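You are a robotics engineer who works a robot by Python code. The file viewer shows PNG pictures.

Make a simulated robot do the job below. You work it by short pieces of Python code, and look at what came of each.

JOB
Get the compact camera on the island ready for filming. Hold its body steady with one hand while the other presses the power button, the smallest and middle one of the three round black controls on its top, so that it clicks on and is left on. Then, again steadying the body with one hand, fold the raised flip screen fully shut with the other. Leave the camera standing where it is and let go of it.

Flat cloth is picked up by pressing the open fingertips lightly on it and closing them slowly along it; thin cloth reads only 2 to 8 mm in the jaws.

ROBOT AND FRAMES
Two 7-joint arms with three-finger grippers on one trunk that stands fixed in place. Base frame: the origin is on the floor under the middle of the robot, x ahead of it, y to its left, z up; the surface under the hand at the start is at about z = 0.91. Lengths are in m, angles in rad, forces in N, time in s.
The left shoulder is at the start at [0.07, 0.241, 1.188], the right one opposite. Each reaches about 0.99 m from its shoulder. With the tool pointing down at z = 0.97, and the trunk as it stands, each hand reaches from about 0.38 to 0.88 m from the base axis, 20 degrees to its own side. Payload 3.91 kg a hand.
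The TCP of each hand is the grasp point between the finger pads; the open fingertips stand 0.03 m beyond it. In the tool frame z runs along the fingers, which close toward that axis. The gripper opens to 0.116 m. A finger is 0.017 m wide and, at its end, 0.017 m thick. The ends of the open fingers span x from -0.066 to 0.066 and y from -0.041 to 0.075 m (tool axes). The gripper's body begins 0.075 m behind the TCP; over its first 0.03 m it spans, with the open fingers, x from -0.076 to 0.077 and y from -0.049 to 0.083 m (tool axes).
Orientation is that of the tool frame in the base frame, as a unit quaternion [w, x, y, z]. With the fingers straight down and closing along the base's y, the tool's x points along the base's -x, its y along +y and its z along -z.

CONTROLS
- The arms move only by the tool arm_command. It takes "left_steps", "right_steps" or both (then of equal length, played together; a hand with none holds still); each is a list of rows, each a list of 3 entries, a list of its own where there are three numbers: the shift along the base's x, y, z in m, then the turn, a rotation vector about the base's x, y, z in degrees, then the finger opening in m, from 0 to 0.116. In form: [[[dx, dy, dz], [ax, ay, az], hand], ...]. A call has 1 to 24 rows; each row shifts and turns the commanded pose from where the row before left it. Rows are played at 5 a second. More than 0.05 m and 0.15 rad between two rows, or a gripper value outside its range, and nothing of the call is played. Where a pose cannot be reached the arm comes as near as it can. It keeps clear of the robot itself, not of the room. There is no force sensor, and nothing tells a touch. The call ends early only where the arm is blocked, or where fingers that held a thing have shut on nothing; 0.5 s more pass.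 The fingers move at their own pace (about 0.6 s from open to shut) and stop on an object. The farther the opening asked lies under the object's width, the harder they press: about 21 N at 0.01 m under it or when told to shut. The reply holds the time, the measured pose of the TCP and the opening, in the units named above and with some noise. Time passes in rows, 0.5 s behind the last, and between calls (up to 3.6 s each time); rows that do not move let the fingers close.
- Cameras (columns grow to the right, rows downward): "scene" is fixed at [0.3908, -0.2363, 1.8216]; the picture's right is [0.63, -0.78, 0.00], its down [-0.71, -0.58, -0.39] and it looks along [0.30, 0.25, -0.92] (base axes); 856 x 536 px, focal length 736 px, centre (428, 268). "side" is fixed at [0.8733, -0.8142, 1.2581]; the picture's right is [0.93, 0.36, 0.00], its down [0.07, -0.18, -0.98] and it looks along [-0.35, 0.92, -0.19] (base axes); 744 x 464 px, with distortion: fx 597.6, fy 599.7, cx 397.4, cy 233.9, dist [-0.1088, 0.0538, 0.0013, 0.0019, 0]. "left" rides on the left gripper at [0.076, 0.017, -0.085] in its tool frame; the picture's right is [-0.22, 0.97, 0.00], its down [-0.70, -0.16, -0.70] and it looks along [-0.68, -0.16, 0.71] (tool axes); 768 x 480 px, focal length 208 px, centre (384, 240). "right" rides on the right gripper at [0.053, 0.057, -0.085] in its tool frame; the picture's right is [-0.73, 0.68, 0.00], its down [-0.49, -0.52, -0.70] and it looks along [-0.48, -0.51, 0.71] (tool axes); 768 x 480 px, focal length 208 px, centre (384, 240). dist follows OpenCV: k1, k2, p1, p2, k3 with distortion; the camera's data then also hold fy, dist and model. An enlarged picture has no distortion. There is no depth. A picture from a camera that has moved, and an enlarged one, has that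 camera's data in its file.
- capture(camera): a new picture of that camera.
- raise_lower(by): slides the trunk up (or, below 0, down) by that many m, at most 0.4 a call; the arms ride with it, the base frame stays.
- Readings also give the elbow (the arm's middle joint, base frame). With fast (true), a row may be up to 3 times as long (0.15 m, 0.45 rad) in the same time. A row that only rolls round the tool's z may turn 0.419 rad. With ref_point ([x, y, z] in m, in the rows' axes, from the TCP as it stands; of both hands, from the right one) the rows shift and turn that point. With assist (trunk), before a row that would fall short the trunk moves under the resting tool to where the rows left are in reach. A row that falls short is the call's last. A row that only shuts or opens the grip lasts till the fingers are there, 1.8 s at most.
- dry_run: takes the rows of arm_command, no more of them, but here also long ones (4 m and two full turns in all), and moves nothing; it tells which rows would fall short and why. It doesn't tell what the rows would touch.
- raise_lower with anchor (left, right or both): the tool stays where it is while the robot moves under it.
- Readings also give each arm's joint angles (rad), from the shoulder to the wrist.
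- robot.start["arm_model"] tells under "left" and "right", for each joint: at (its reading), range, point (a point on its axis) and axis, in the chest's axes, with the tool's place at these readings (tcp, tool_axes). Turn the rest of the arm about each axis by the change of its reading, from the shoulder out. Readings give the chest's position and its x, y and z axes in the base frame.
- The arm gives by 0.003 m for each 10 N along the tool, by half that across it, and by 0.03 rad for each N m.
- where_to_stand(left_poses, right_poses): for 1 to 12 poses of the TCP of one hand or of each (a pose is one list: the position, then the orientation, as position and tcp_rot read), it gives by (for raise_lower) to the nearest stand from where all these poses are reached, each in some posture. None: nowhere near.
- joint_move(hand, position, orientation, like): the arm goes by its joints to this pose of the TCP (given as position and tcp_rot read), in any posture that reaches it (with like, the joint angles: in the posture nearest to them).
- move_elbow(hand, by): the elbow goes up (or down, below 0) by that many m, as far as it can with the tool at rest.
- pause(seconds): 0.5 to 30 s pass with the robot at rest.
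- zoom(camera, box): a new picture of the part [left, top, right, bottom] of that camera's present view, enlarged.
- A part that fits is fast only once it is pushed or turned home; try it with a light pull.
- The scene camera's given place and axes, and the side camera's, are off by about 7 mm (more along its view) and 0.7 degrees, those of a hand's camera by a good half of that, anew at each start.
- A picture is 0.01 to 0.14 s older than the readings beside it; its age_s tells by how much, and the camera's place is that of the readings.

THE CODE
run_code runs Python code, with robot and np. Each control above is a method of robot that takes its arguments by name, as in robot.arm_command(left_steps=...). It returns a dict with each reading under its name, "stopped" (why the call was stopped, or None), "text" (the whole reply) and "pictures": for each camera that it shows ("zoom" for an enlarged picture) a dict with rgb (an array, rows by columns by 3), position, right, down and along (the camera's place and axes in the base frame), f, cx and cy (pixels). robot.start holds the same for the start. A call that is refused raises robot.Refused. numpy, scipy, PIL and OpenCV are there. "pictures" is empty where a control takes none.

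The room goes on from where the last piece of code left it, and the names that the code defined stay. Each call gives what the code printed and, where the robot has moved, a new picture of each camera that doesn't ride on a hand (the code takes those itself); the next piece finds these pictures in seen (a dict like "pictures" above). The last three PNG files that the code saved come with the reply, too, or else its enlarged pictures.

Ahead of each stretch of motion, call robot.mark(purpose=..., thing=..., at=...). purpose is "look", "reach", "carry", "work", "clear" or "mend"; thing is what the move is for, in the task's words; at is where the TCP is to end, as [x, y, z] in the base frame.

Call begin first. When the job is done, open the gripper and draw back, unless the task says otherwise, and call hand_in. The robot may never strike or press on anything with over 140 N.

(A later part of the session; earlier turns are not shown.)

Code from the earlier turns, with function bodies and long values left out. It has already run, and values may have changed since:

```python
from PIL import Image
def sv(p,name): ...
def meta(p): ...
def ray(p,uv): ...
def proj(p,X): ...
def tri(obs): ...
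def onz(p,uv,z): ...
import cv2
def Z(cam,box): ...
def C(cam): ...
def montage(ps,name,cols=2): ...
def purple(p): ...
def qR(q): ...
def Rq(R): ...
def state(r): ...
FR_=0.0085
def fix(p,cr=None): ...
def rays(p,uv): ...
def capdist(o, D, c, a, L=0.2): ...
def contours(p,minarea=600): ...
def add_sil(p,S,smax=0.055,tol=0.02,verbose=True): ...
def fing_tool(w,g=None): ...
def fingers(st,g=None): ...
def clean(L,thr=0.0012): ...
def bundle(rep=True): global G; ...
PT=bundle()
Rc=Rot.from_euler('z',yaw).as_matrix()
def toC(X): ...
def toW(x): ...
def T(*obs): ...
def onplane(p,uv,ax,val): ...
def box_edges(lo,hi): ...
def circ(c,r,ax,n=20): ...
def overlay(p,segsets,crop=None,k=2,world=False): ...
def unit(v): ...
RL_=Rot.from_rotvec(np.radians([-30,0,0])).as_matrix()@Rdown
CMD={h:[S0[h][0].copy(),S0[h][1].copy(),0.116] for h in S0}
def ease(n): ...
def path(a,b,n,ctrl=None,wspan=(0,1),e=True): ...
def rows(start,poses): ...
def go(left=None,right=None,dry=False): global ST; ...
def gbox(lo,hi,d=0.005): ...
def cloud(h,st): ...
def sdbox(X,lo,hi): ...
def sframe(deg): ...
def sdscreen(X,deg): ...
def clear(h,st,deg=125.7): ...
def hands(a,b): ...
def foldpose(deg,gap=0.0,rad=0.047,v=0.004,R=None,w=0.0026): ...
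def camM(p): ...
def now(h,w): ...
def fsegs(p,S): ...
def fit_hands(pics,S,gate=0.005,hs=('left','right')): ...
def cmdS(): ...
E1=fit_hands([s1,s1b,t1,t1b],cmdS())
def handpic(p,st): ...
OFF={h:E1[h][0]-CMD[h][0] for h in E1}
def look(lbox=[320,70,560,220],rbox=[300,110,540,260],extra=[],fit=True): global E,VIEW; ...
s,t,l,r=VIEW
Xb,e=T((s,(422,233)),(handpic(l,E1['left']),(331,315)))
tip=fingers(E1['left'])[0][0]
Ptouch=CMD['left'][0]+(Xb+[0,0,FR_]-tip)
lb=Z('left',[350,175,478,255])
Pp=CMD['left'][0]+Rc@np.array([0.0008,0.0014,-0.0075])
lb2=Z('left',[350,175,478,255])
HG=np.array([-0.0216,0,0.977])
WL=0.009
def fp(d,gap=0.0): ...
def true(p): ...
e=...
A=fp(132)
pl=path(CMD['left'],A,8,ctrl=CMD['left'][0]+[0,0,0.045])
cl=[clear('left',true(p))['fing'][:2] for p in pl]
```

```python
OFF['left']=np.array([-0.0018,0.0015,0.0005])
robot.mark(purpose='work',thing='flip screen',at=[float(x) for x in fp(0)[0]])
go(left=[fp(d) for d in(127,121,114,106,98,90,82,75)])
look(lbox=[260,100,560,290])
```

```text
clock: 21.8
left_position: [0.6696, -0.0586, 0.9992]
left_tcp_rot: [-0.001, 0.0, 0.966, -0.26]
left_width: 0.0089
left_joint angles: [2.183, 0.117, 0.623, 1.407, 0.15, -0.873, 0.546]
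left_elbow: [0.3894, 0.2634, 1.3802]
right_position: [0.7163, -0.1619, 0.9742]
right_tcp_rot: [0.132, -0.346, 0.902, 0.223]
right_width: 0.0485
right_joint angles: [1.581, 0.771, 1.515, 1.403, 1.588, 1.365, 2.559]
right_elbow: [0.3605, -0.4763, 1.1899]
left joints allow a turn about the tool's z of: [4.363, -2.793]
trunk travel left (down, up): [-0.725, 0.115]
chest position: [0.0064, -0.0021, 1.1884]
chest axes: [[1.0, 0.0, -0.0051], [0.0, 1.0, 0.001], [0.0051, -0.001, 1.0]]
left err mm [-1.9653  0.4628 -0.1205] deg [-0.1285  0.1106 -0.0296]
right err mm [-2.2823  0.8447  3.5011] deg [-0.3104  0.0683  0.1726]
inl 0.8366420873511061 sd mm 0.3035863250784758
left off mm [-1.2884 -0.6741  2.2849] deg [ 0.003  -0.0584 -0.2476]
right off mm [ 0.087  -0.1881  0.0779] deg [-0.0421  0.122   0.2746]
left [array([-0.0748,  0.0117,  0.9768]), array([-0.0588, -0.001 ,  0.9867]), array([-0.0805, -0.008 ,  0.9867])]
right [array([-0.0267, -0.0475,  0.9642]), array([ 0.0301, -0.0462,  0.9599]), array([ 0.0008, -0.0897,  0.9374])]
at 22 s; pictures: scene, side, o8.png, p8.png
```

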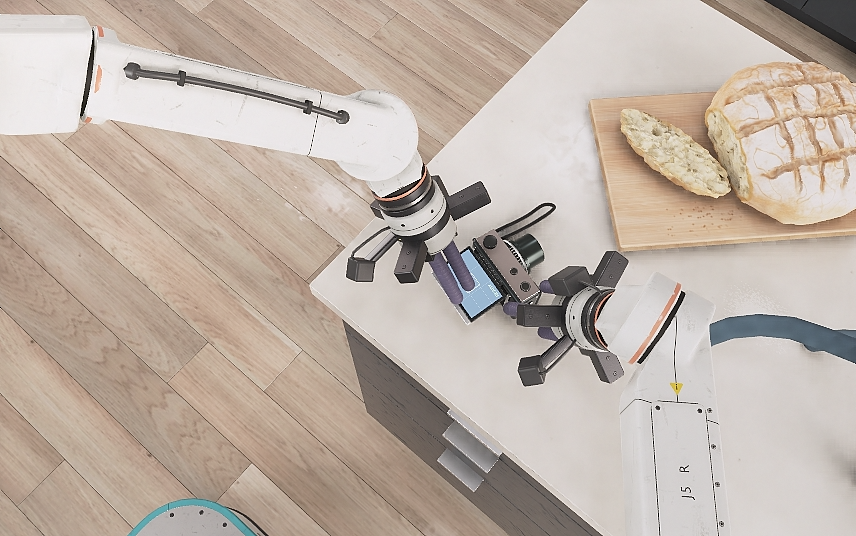

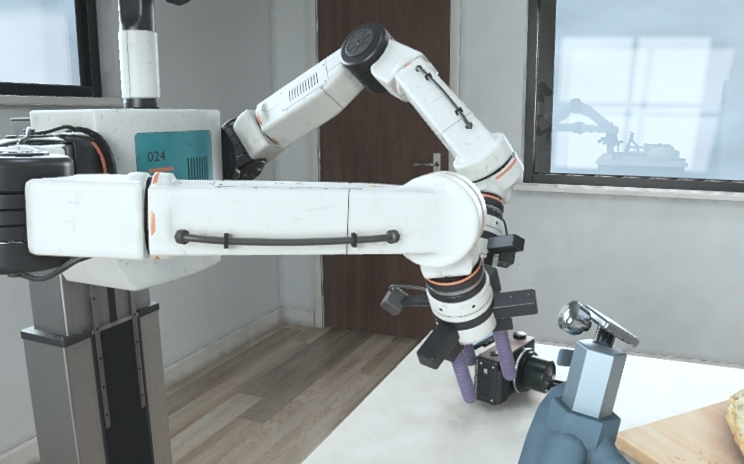

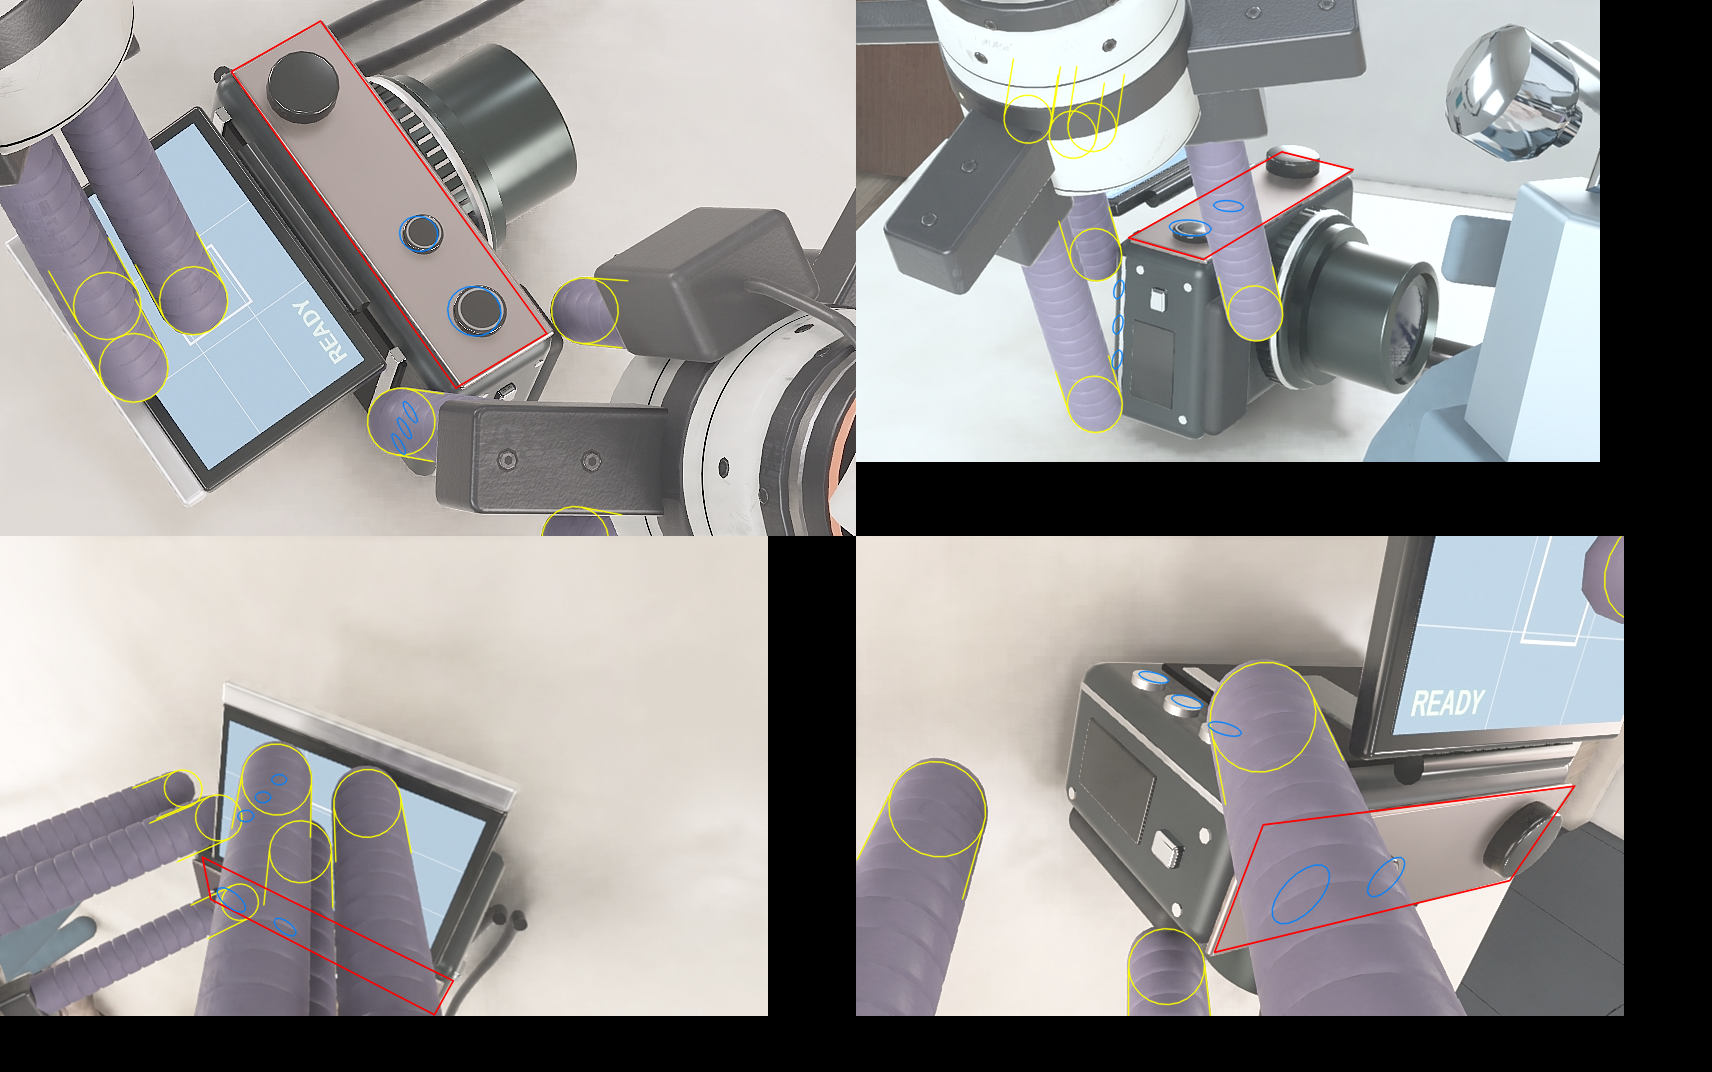

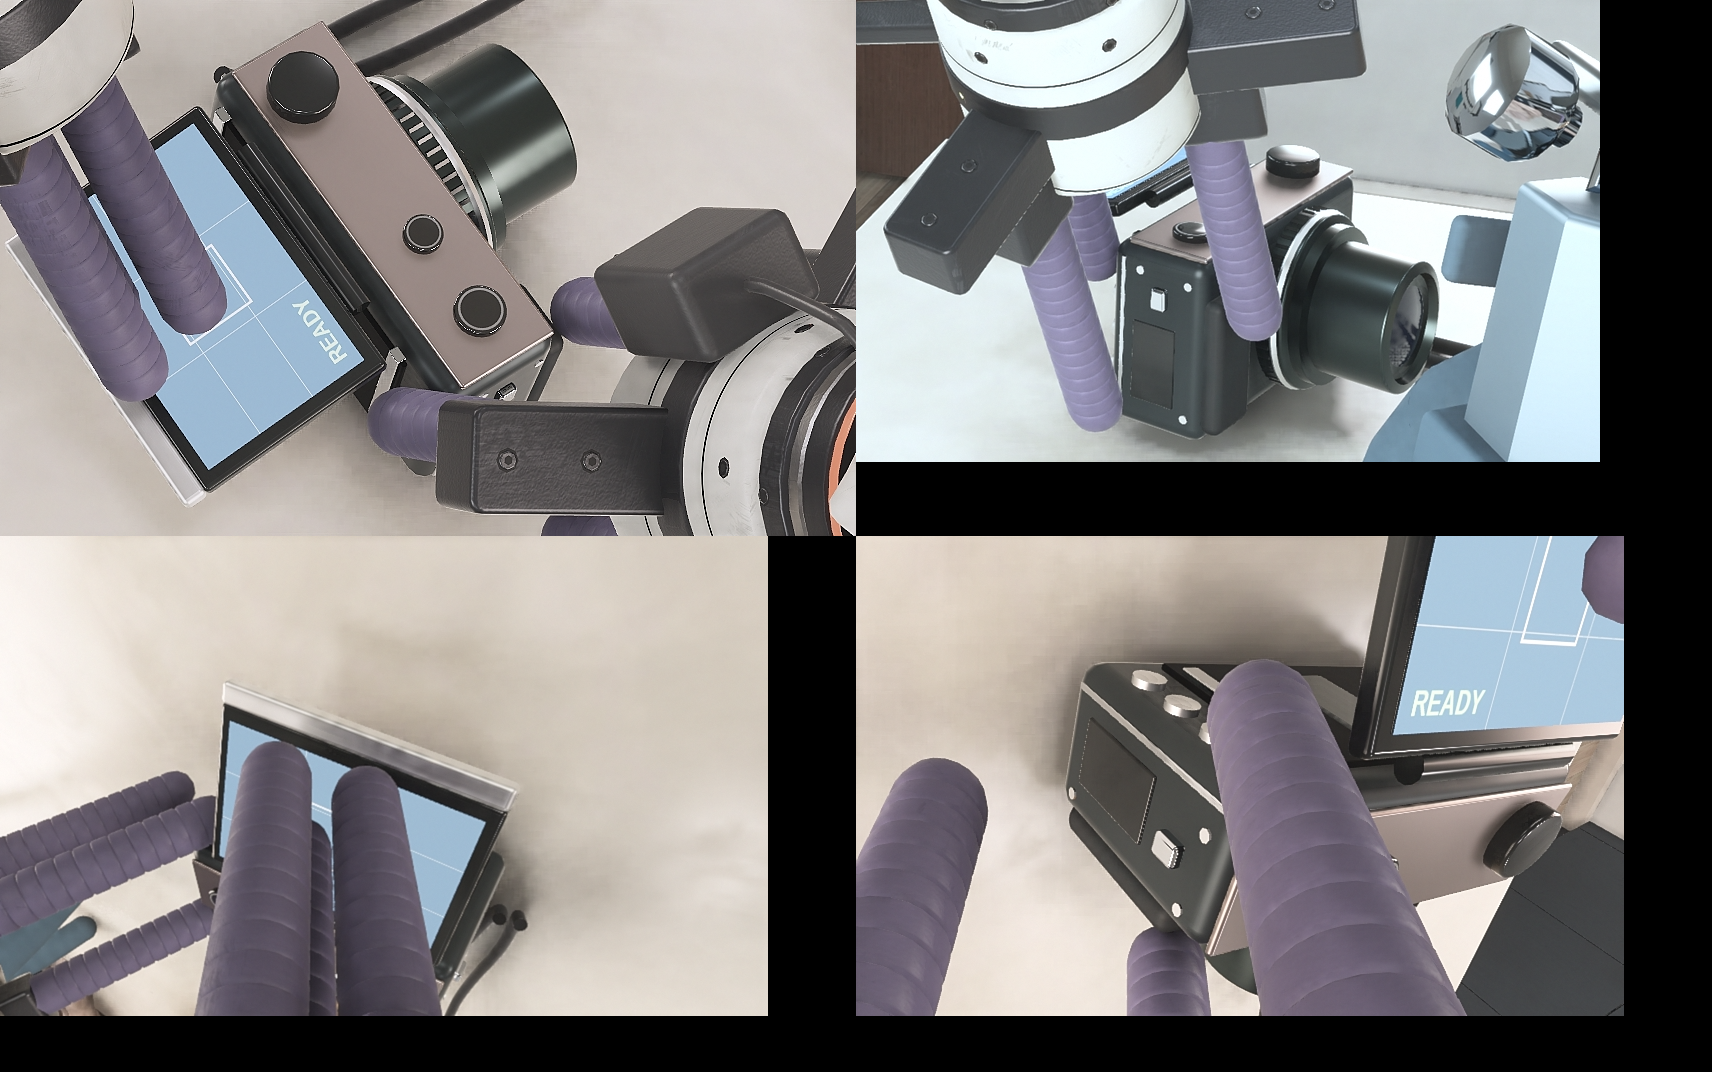

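```python
def glassmask(p):
    im=cv2.GaussianBlur(np.asarray(p['rgb']).astype(np.float32),(0,0),0.8)
    m=((im[...,2]-im[...,0]>18)&(im[...,1]-im[...,0]>8)&(im[...,2]>140)).astype(np.uint8)
    return cv2.morphologyEx(m,cv2.MORPH_CLOSE,np.ones((9,9),np.uint8))
rw=Z('right',[340,0,660,200]);sv(rw,'rw8.png')
s,t,l,r=VIEW
print(toC(T((s,(365,346)),(handpic(r,E['right']),(537,200)))[0]),T((s,(365,346)),(handpic(r,E['right']),(537,200)))[1])
print('barrel end',toC(T((s,(364,309)),(handpic(r,E['right']),(552,232)))[0]))
```

```text
[-0.0276 -0.0296  0.9758] [0.9 0.9]
barrel end [-0.0221 -0.0215  0.9758]
at 24 s; pictures: rw8.png
```

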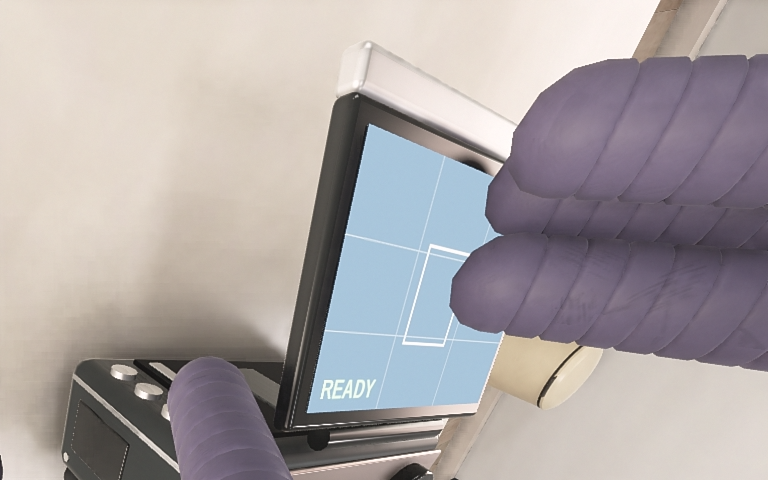

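```python
hp=handpic(rw,E['right'])
for v in(-0.032,-0.033):
    for p,a,b in((hp,(307,413),(369,124)),(s,(365,346),(209,469))):
        A_,B_=onplane(p,a,1,v),onplane(p,b,1,v);d=B_-A_;ang=np.degrees(np.arctan2(-d[0],-d[2]));e,n=sframe(ang)
        print(v,p['cam'],A_,B_,'len %.4f ang %.1f n %.4f e %.4f'%(np.linalg.norm(d),ang,(A_-HG)@n,(A_-HG)@e))
A_,B_=toC(PT['gl3']),toC(PT['gl2']);d=B_-A_;ang=np.degrees(np.arctan2(-d[0],-d[2]));e,n=sframe(ang);H0=np.array([-0.0222,0,.9765]);print(np.linalg.norm(d),ang,(A_-H0)@n,(A_-H0)@e)
```

```text
-0.032 right [-0.0295 -0.032   0.9772] [-0.074  -0.032   0.9638] len 0.0465 ang 73.3 n 0.0025 e 0.0075
-0.032 scene [-0.0295 -0.032   0.9849] [-0.0722 -0.032   0.959 ] len 0.0499 ang 58.7 n 0.0109 e 0.0027
-0.033 right [-0.0298 -0.033   0.9779] [-0.0739 -0.033   0.9647] len 0.0460 ang 73.3 n 0.0032 e 0.0076
-0.033 scene [-0.0307 -0.033   0.9888] [-0.0731 -0.033   0.963 ] len 0.0496 ang 58.7 n 0.0148 e 0.0017
0.04602395869420507 125.70562569710624 0.00278118910849248 0.007179490613290484
at 24 s; pictures: none, as the robot has not moved
```

```python
OFF['left']=np.array([-0.0018,0.0010,0.0])
robot.mark(purpose='work',thing='flip screen',at=[float(x) for x in fp(0)[0]])
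go(left=[fp(d) for d in(69,61,53,45,37,29,22,15,9,5,3)])
look(lbox=[260,100,560,290],rbox=[320,90,560,240])
```

```text
clock: 26.4
left_position: [0.6919, -0.0648, 0.9565]
left_tcp_rot: [-0.001, 0.001, 0.966, -0.26]
left_width: 0.0089
left_joint angles: [2.063, 0.084, 0.632, 1.29, 0.122, -0.873, 0.525]
left_elbow: [0.4081, 0.2513, 1.3415]
right_position: [0.7163, -0.162, 0.9742]
right_tcp_rot: [0.134, -0.347, 0.901, 0.224]
right_width: 0.0485
right_joint angles: [1.581, 0.771, 1.515, 1.405, 1.587, 1.363, 2.562]
right_elbow: [0.3605, -0.4763, 1.1899]
left joints allow a turn about the tool's z of: [4.189, -2.793]
trunk travel left (down, up): [-0.725, 0.115]
chest position: [0.0062, -0.0022, 1.1881]
chest axes: [[1.0, 0.0, -0.0049], [0.0, 1.0, 0.0011], [0.0049, -0.0011, 1.0]]
left err mm [-1.5388  0.8987  1.8294] deg [-0.1285  0.081  -0.1403]
right err mm [-2.2823  0.7447  3.5011] deg [-0.1178 -0.1399  0.2792]
inl 0.7654525386313465 sd mm 0.32016817255967345
left off mm [ 0.6942  0.7252 -1.2881] deg [-0.0248 -0.0849 -0.5801]
right off mm [ 0.1637 -0.1669 -0.0396] deg [-0.1534  0.11    0.0512]
left [array([-0.0504,  0.0137,  0.9281]), array([-0.0344,  0.0008,  0.938 ]), array([-0.0561, -0.006 ,  0.938 ])]
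right [array([-0.0265, -0.0474,  0.964 ]), array([ 0.0303, -0.0463,  0.9597]), array([ 0.0008, -0.0897,  0.9373])]
at 26 s; pictures: scene, side, o9.png, p9.png
```

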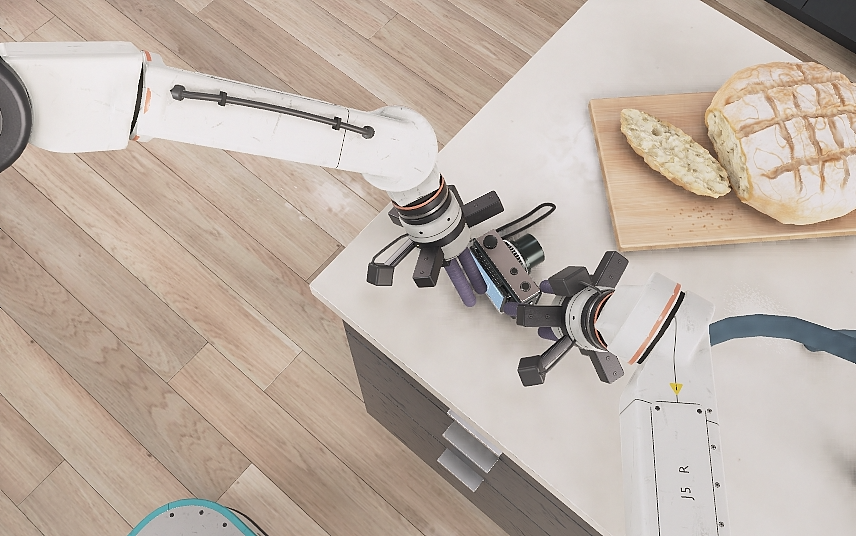

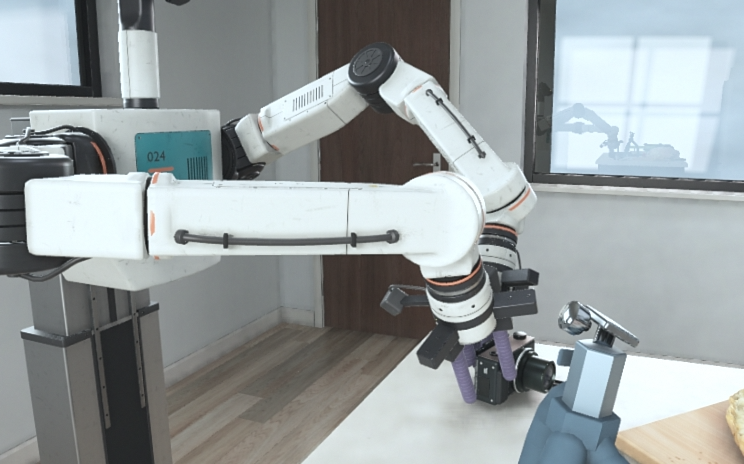

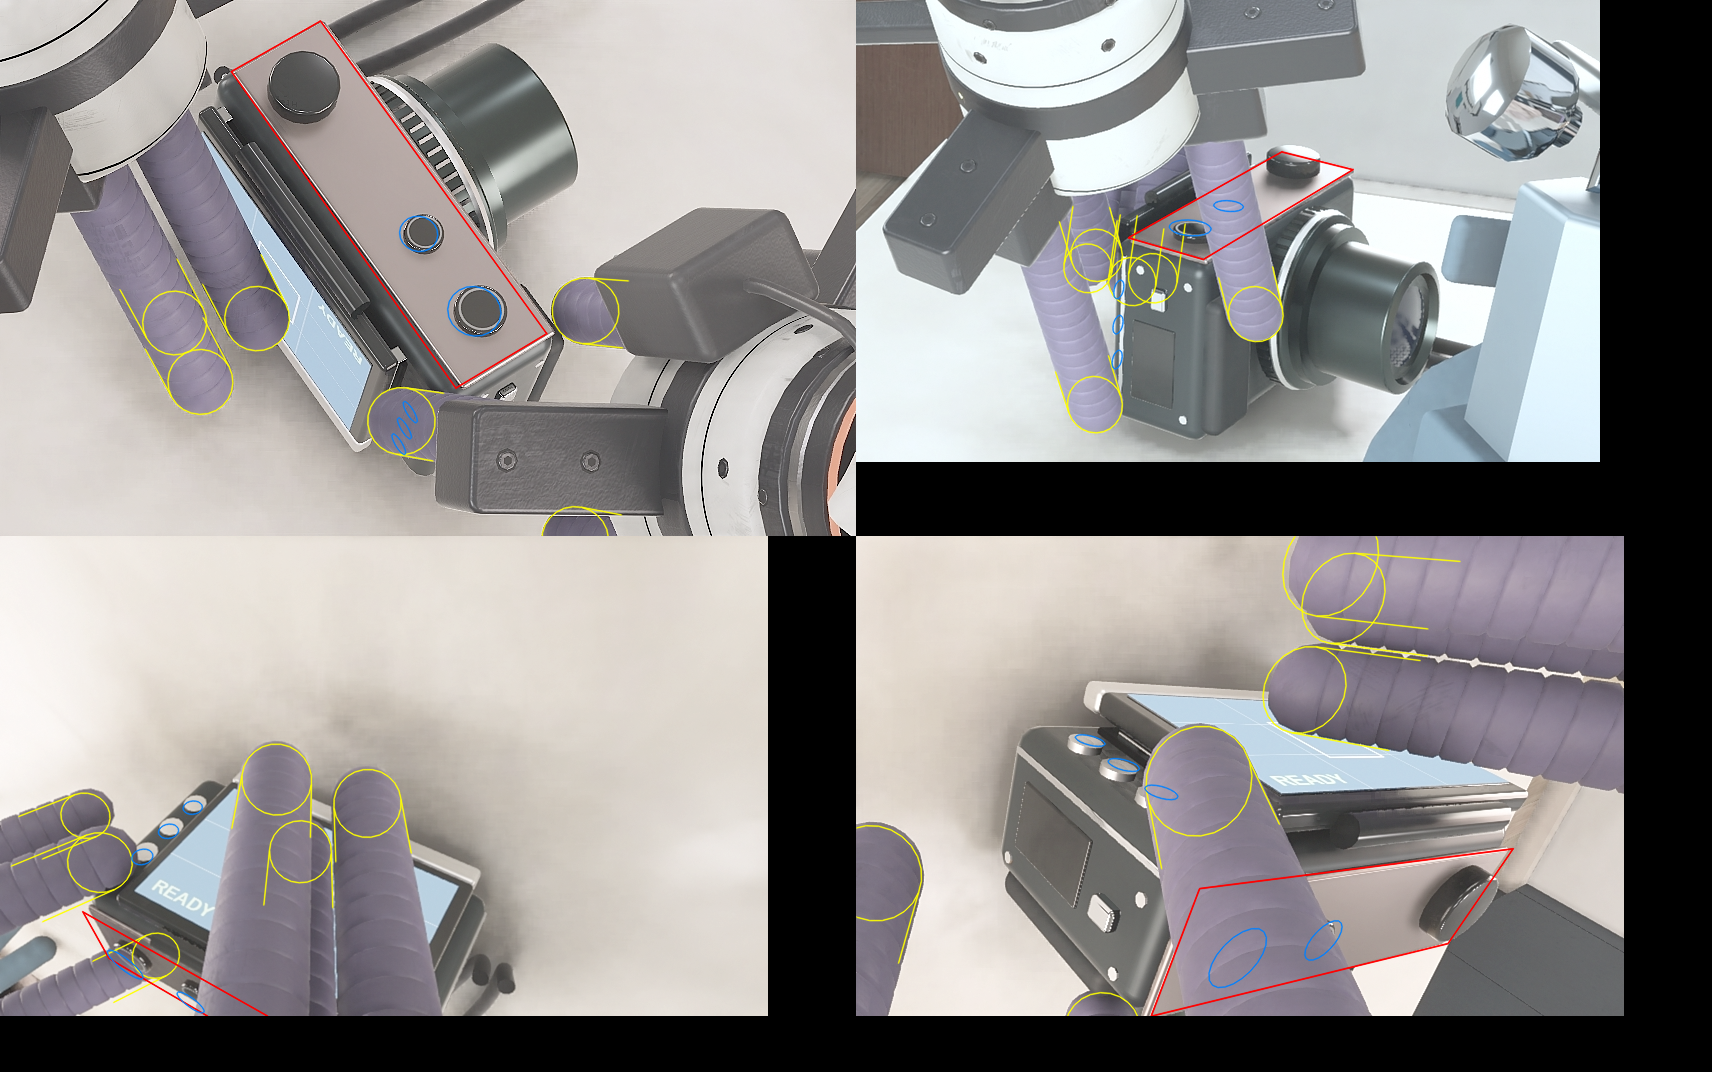

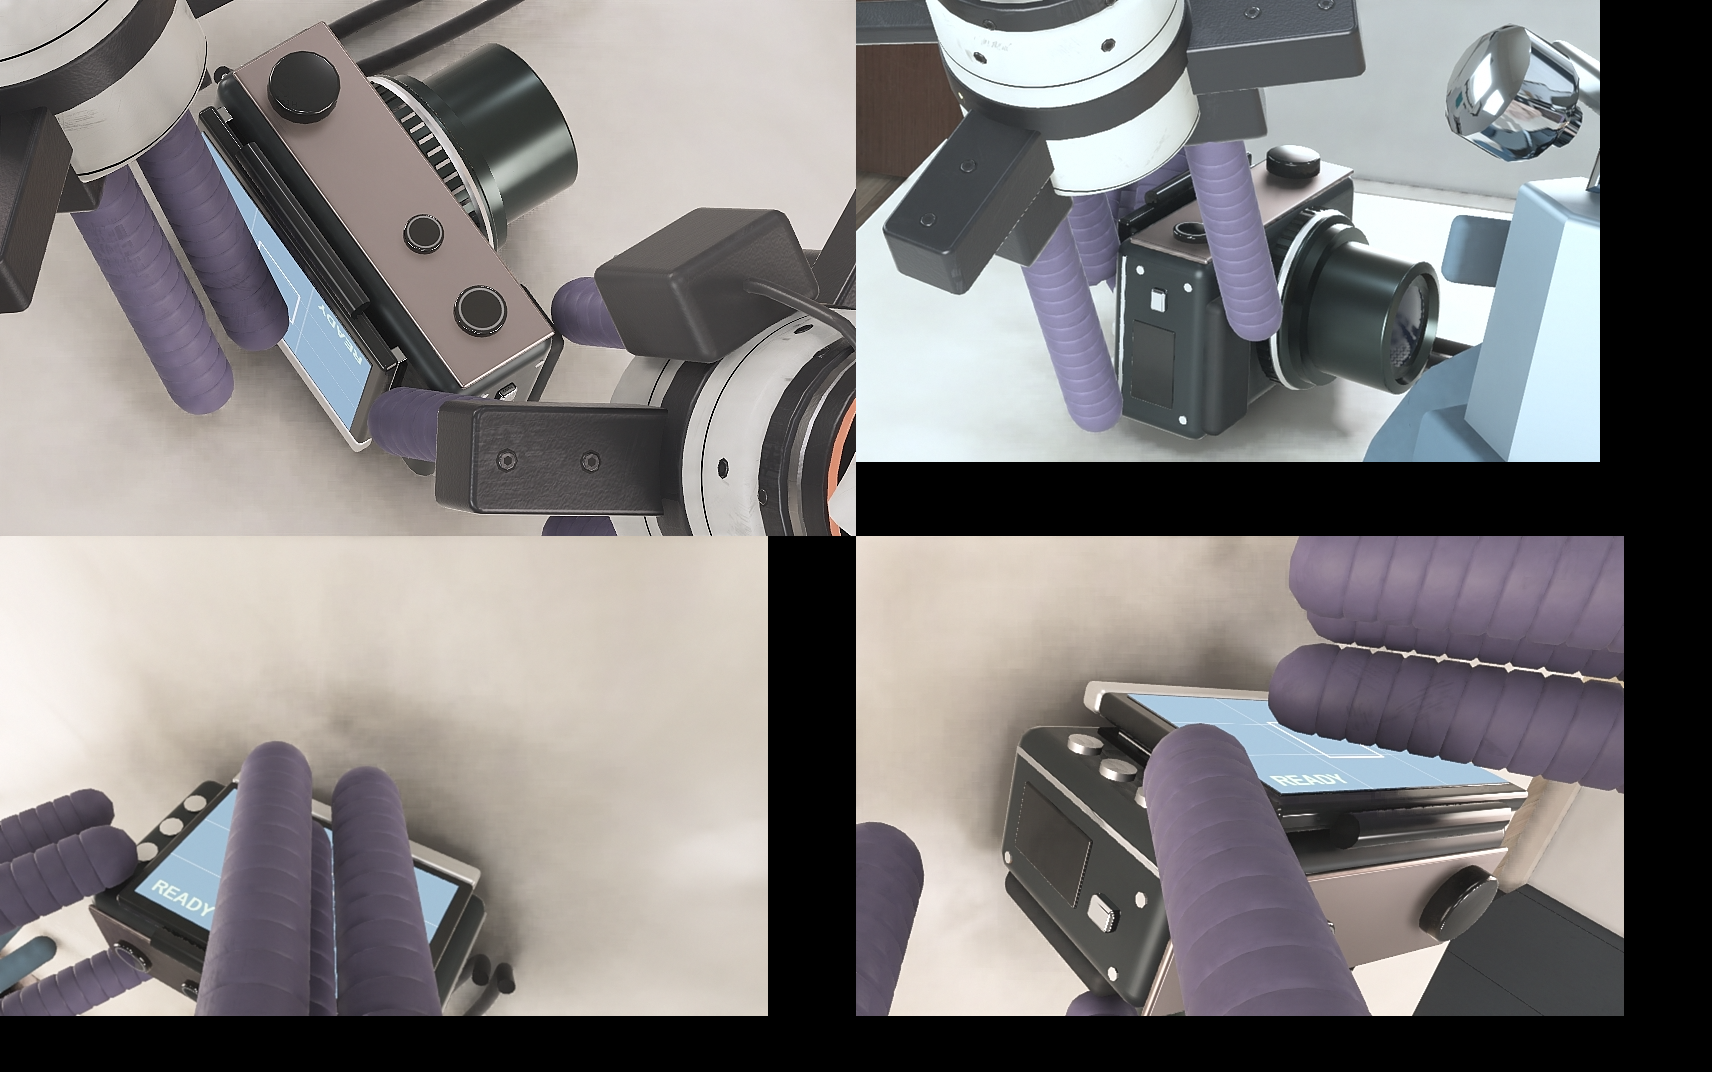

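```python
s,t,l,r=VIEW
hp=handpic(r,E['right'])
def ang_from(X): 
    d=X-HG;return np.degrees(np.arctan2(-d[0],-d[2])-np.arcsin(0.0028/np.hypot(d[0],d[2])))
X=onplane(hp,(270,158),2,0.9238);print(X,ang_from(X))
A_=onplane(s,(370,364),2,0.9698);B_=onplane(s,(348,431),2,0.9238);print(A_,B_,ang_from(B_),np.degrees(np.arctan2(A_[0]-B_[0],0.046)))
g9=Z('right',[355,115,483,195]);k9=Z('scene',[440,250,582,339]);montage([overlay(g9,[],(0,0,500,400),2),overlay(k9,[],(230,150,500,420),3)],'g9.png')
```

```text
[-0.0275 -0.0338  0.9238] 3.2878665968639464
[-0.0265 -0.0326  0.9698] [-0.0275 -0.0332  0.9238] 3.3122186205688653 1.2520558884458188
at 28 s; pictures: g9.png
```

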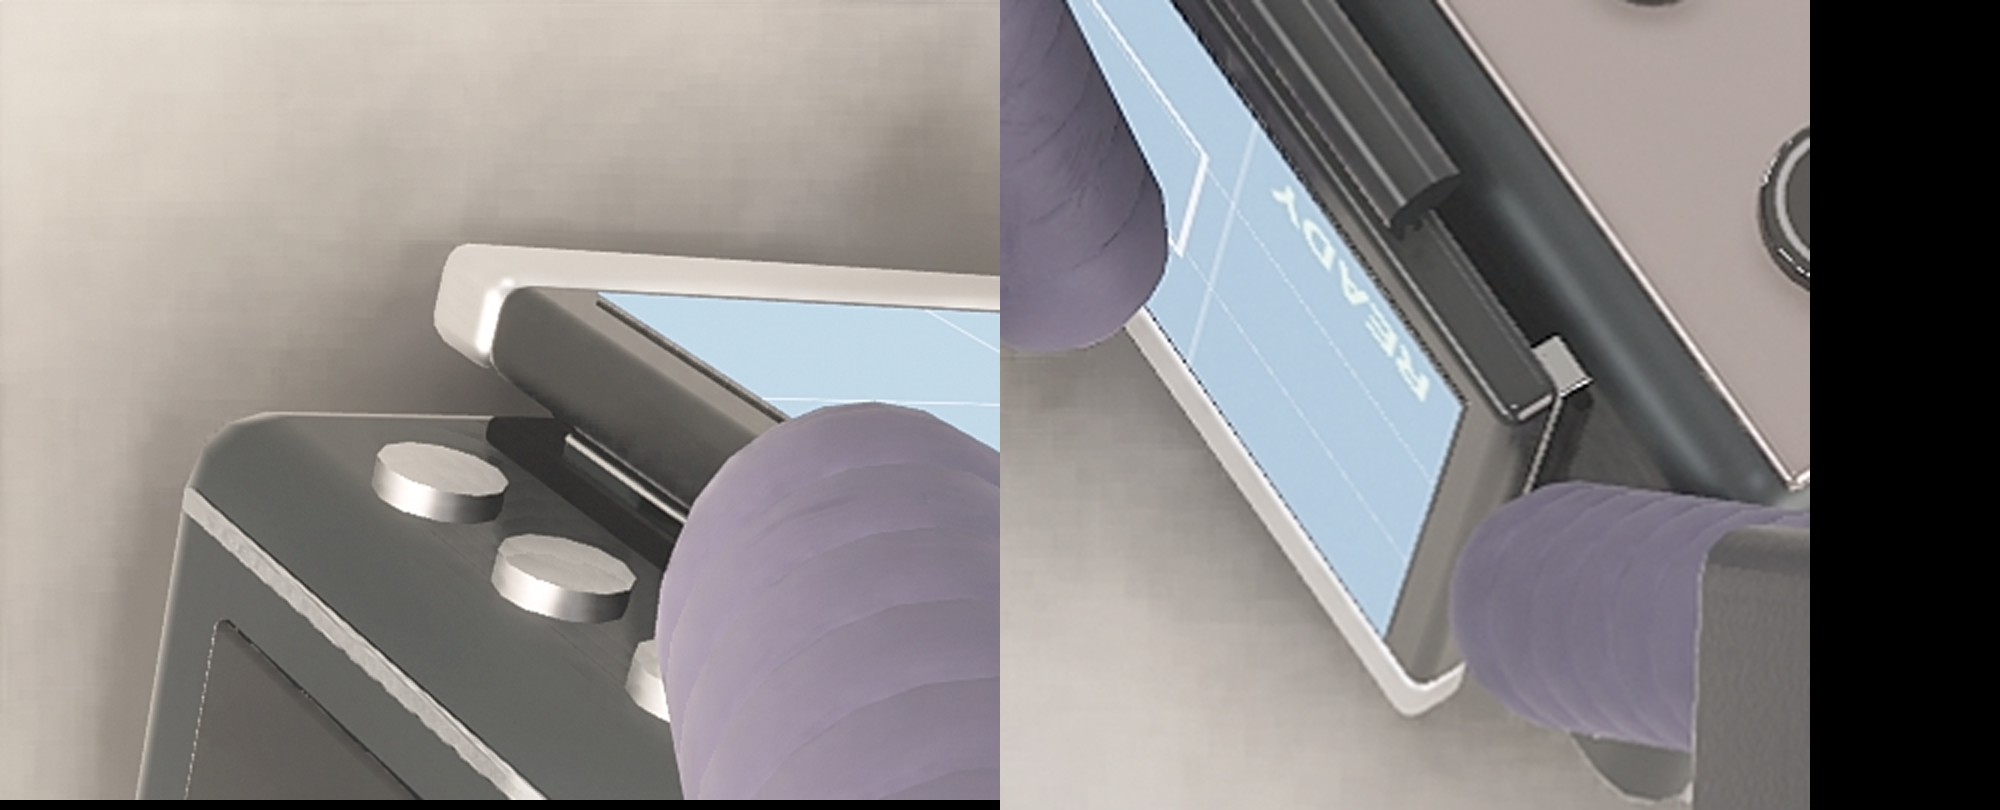

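```python
P0=CMD['left'][0].copy();U=Rc[:,0]
robot.mark(purpose='work',thing='flip screen',at=[float(x) for x in P0+U*0.0026])
go(left=[[P0+U*d,RL_,0] for d in(0.0012,0.0021,0.0026)])
look(lbox=[260,100,560,290],rbox=[320,90,560,240])
g10=Z('right',[355,115,483,195]);k10=Z('scene',[440,250,582,339]);montage([overlay(g10,[],(0,0,500,400),2),overlay(k10,[],(230,150,500,420),3)],'g10.png')
```

```text
clock: 29.1
left_position: [0.6929, -0.0642, 0.9568]
left_tcp_rot: [-0.002, 0.001, 0.965, -0.261]
left_width: 0.0089
left_joint angles: [2.059, 0.084, 0.634, 1.283, 0.124, -0.88, 0.527]
left_elbow: [0.4062, 0.2525, 1.3408]
right_position: [0.7172, -0.1613, 0.9734]
right_tcp_rot: [0.134, -0.345, 0.902, 0.222]
right_width: 0.0485
right_joint angles: [1.581, 0.771, 1.515, 1.407, 1.585, 1.36, 2.567]
right_elbow: [0.3605, -0.4763, 1.1899]
left joints allow a turn about the tool's z of: [4.189, -2.793]
trunk travel left (down, up): [-0.725, 0.115]
chest position: [0.0063, -0.0021, 1.1882]
chest axes: [[1.0, 0.0001, -0.005], [-0.0001, 1.0, 0.001], [0.005, -0.001, 1.0]]
left err mm [-3.0106  2.3051  2.1294] deg [-0.2689  0.1918 -0.1701]
right err mm [-1.3823  1.4447  2.7011] deg [-0.3196 -0.152   0.0024]
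inl 0.7427055702917772 sd mm 0.3227897239054633
left off mm [-1.346   1.1926  0.5768] deg [-0.0476  0.062  -0.6326]
right off mm [ 0.6915 -0.2465 -0.0816] deg [-0.1337  0.0783 -0.1115]
left [array([-0.0499,  0.0135,  0.93  ]), array([-0.034 ,  0.0006,  0.9398]), array([-0.0556, -0.0062,  0.9399])]
right [array([-0.0259, -0.0472,  0.9639]), array([ 0.0309, -0.0463,  0.9597]), array([ 0.0013, -0.0896,  0.9373])]
at 31 s; pictures: scene, side, o10.png, p10.png, g10.png
```

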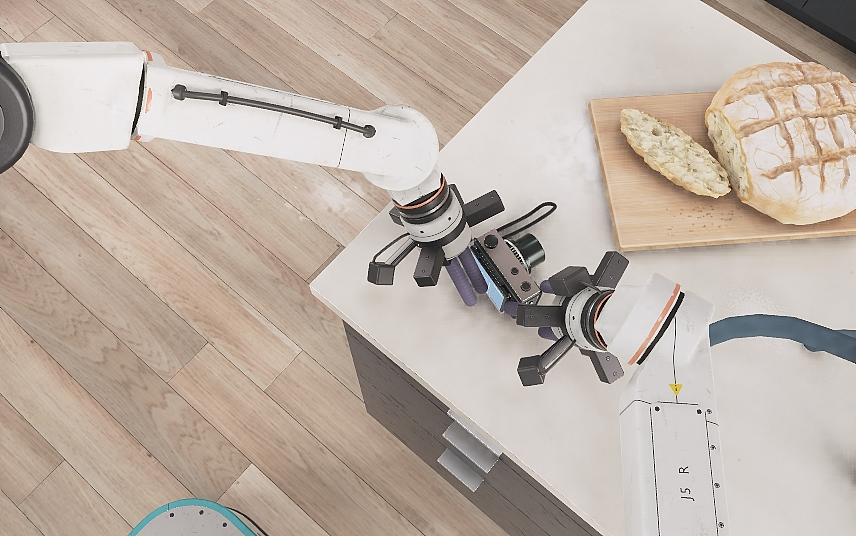

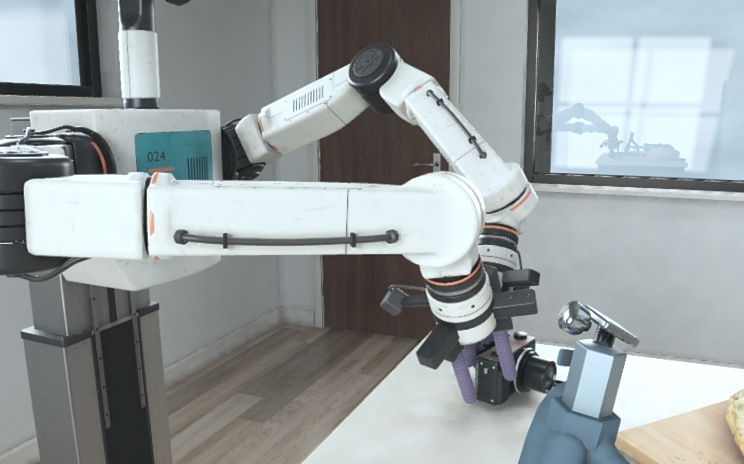

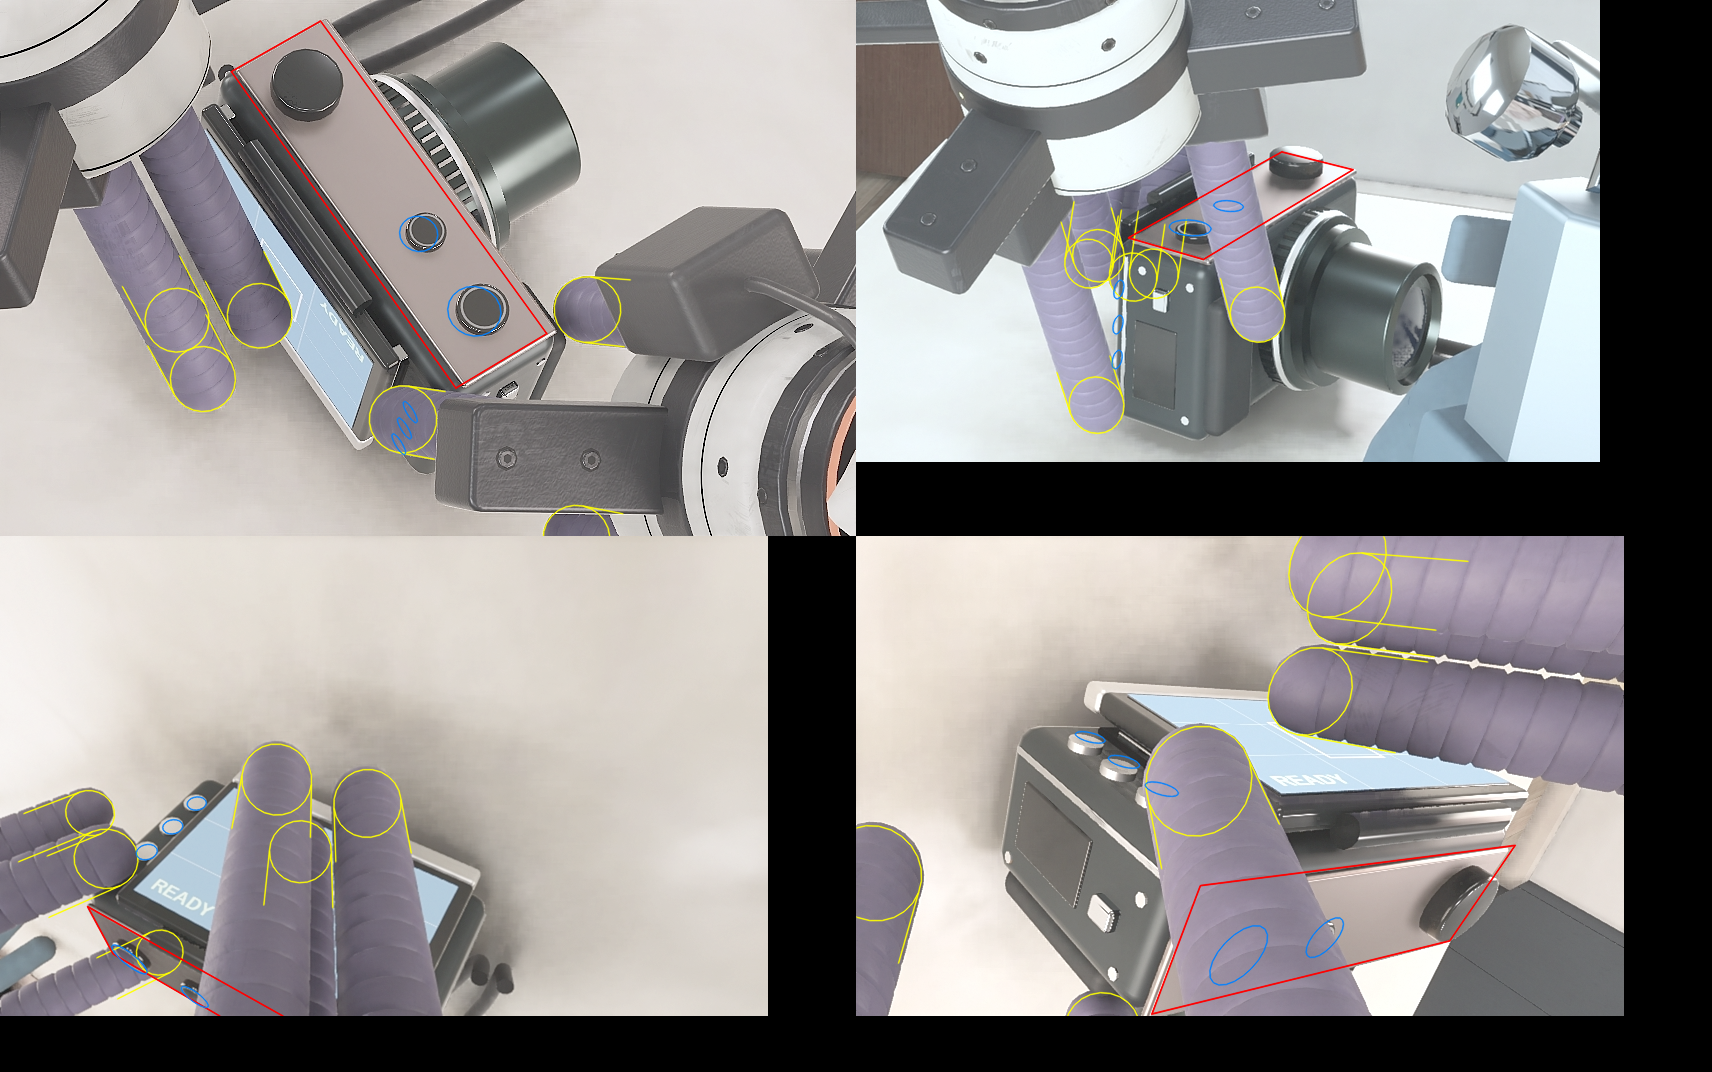

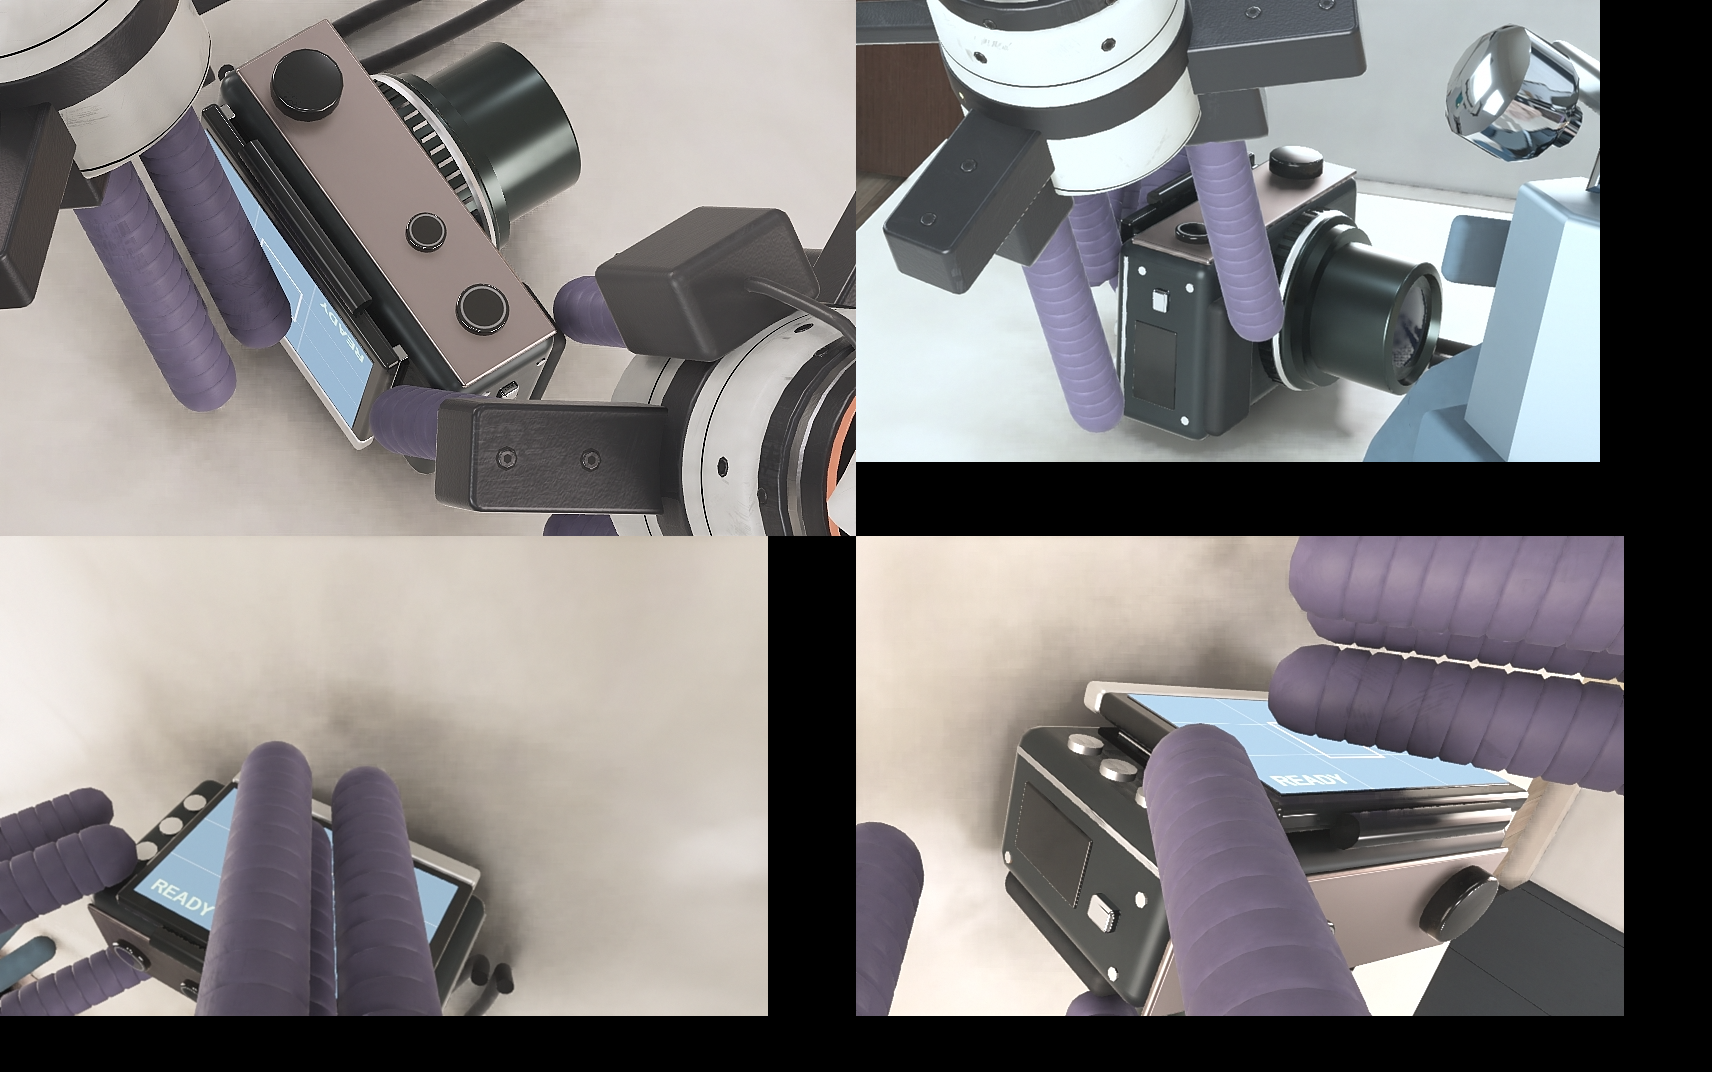

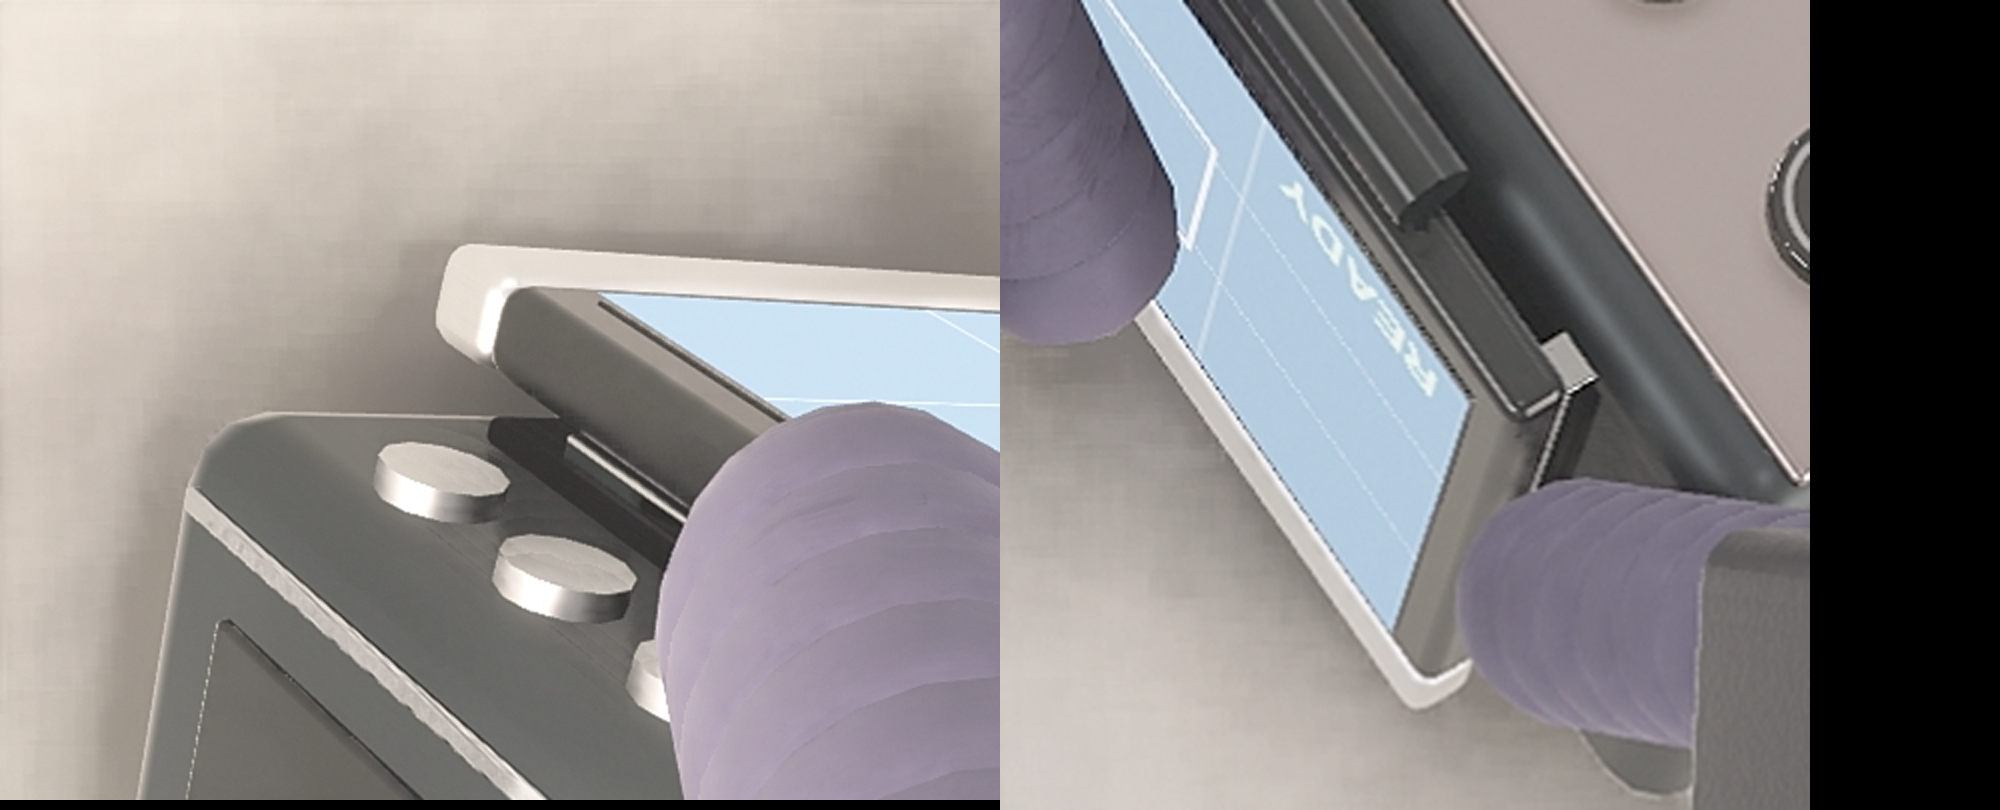

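```python
from scipy.ndimage import map_coordinates
def edgefit(p,a,b,mode,hw=3.5):
    im=cv2.GaussianBlur(np.asarray(p['rgb']).astype(np.float32).mean(-1),(0,0),0.7)
    a=np.array(a,float);b=np.array(b,float);d=unit(b-a);n=np.array([-d[1],d[0]]);ss=np.linspace(-hw,hw,71);P=[]
    for t_ in np.linspace(0,1,40):
        c=a+(b-a)*t_;Q=c[None]+ss[:,None]*n;v=map_coordinates(im,[Q[:,1],Q[:,0]],order=3)
        k={'ridge':v.argmax(),'fall':np.gradient(v).argmin(),'rise':np.gradient(v).argmax()}[mode];P.append(Q[k])
    P=np.array(P);c=P.mean(0);dd=np.linalg.svd(P-c)[2];return c-dd[0]*30,c+dd[0]*30,((P-c)@dd[1]).std()
def lang(p,a,b):
    q=fix(p);n=np.cross(ray(q,a+.5)[1],ray(q,b+.5)[1])@Rc;return np.degrees(np.arctan(-n[2]/n[0])),n[1]/n[0]
hp=handpic(g10,E['right'])
for nm,a,b,m in(('glass',(305,150),(385,203),'fall'),('rail',(288,221),(338,257),'ridge'),('strip',(100,250),(270,392),'rise')):
    A_,B_,sd=edgefit(g10,a,b,m,3 if nm!='strip' else 6);print(nm,lang(hp,A_,B_),sd)
Image.fromarray(overlay(Z('left',[280,190,408,270]),[],k=2)).save('lz10.png')
```

```text
glass (np.float64(0.7179763056849287), np.float64(-0.375324912485442)) 1.1905499452074022
rail (np.float64(0.7434664808976447), np.float64(-0.4567733313133167)) 0.0685705764274046
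strip (np.float64(0.9018775897556383), np.float64(-0.661857068534647)) 0.15482165331947426
at 33 s; pictures: lz10.png
```

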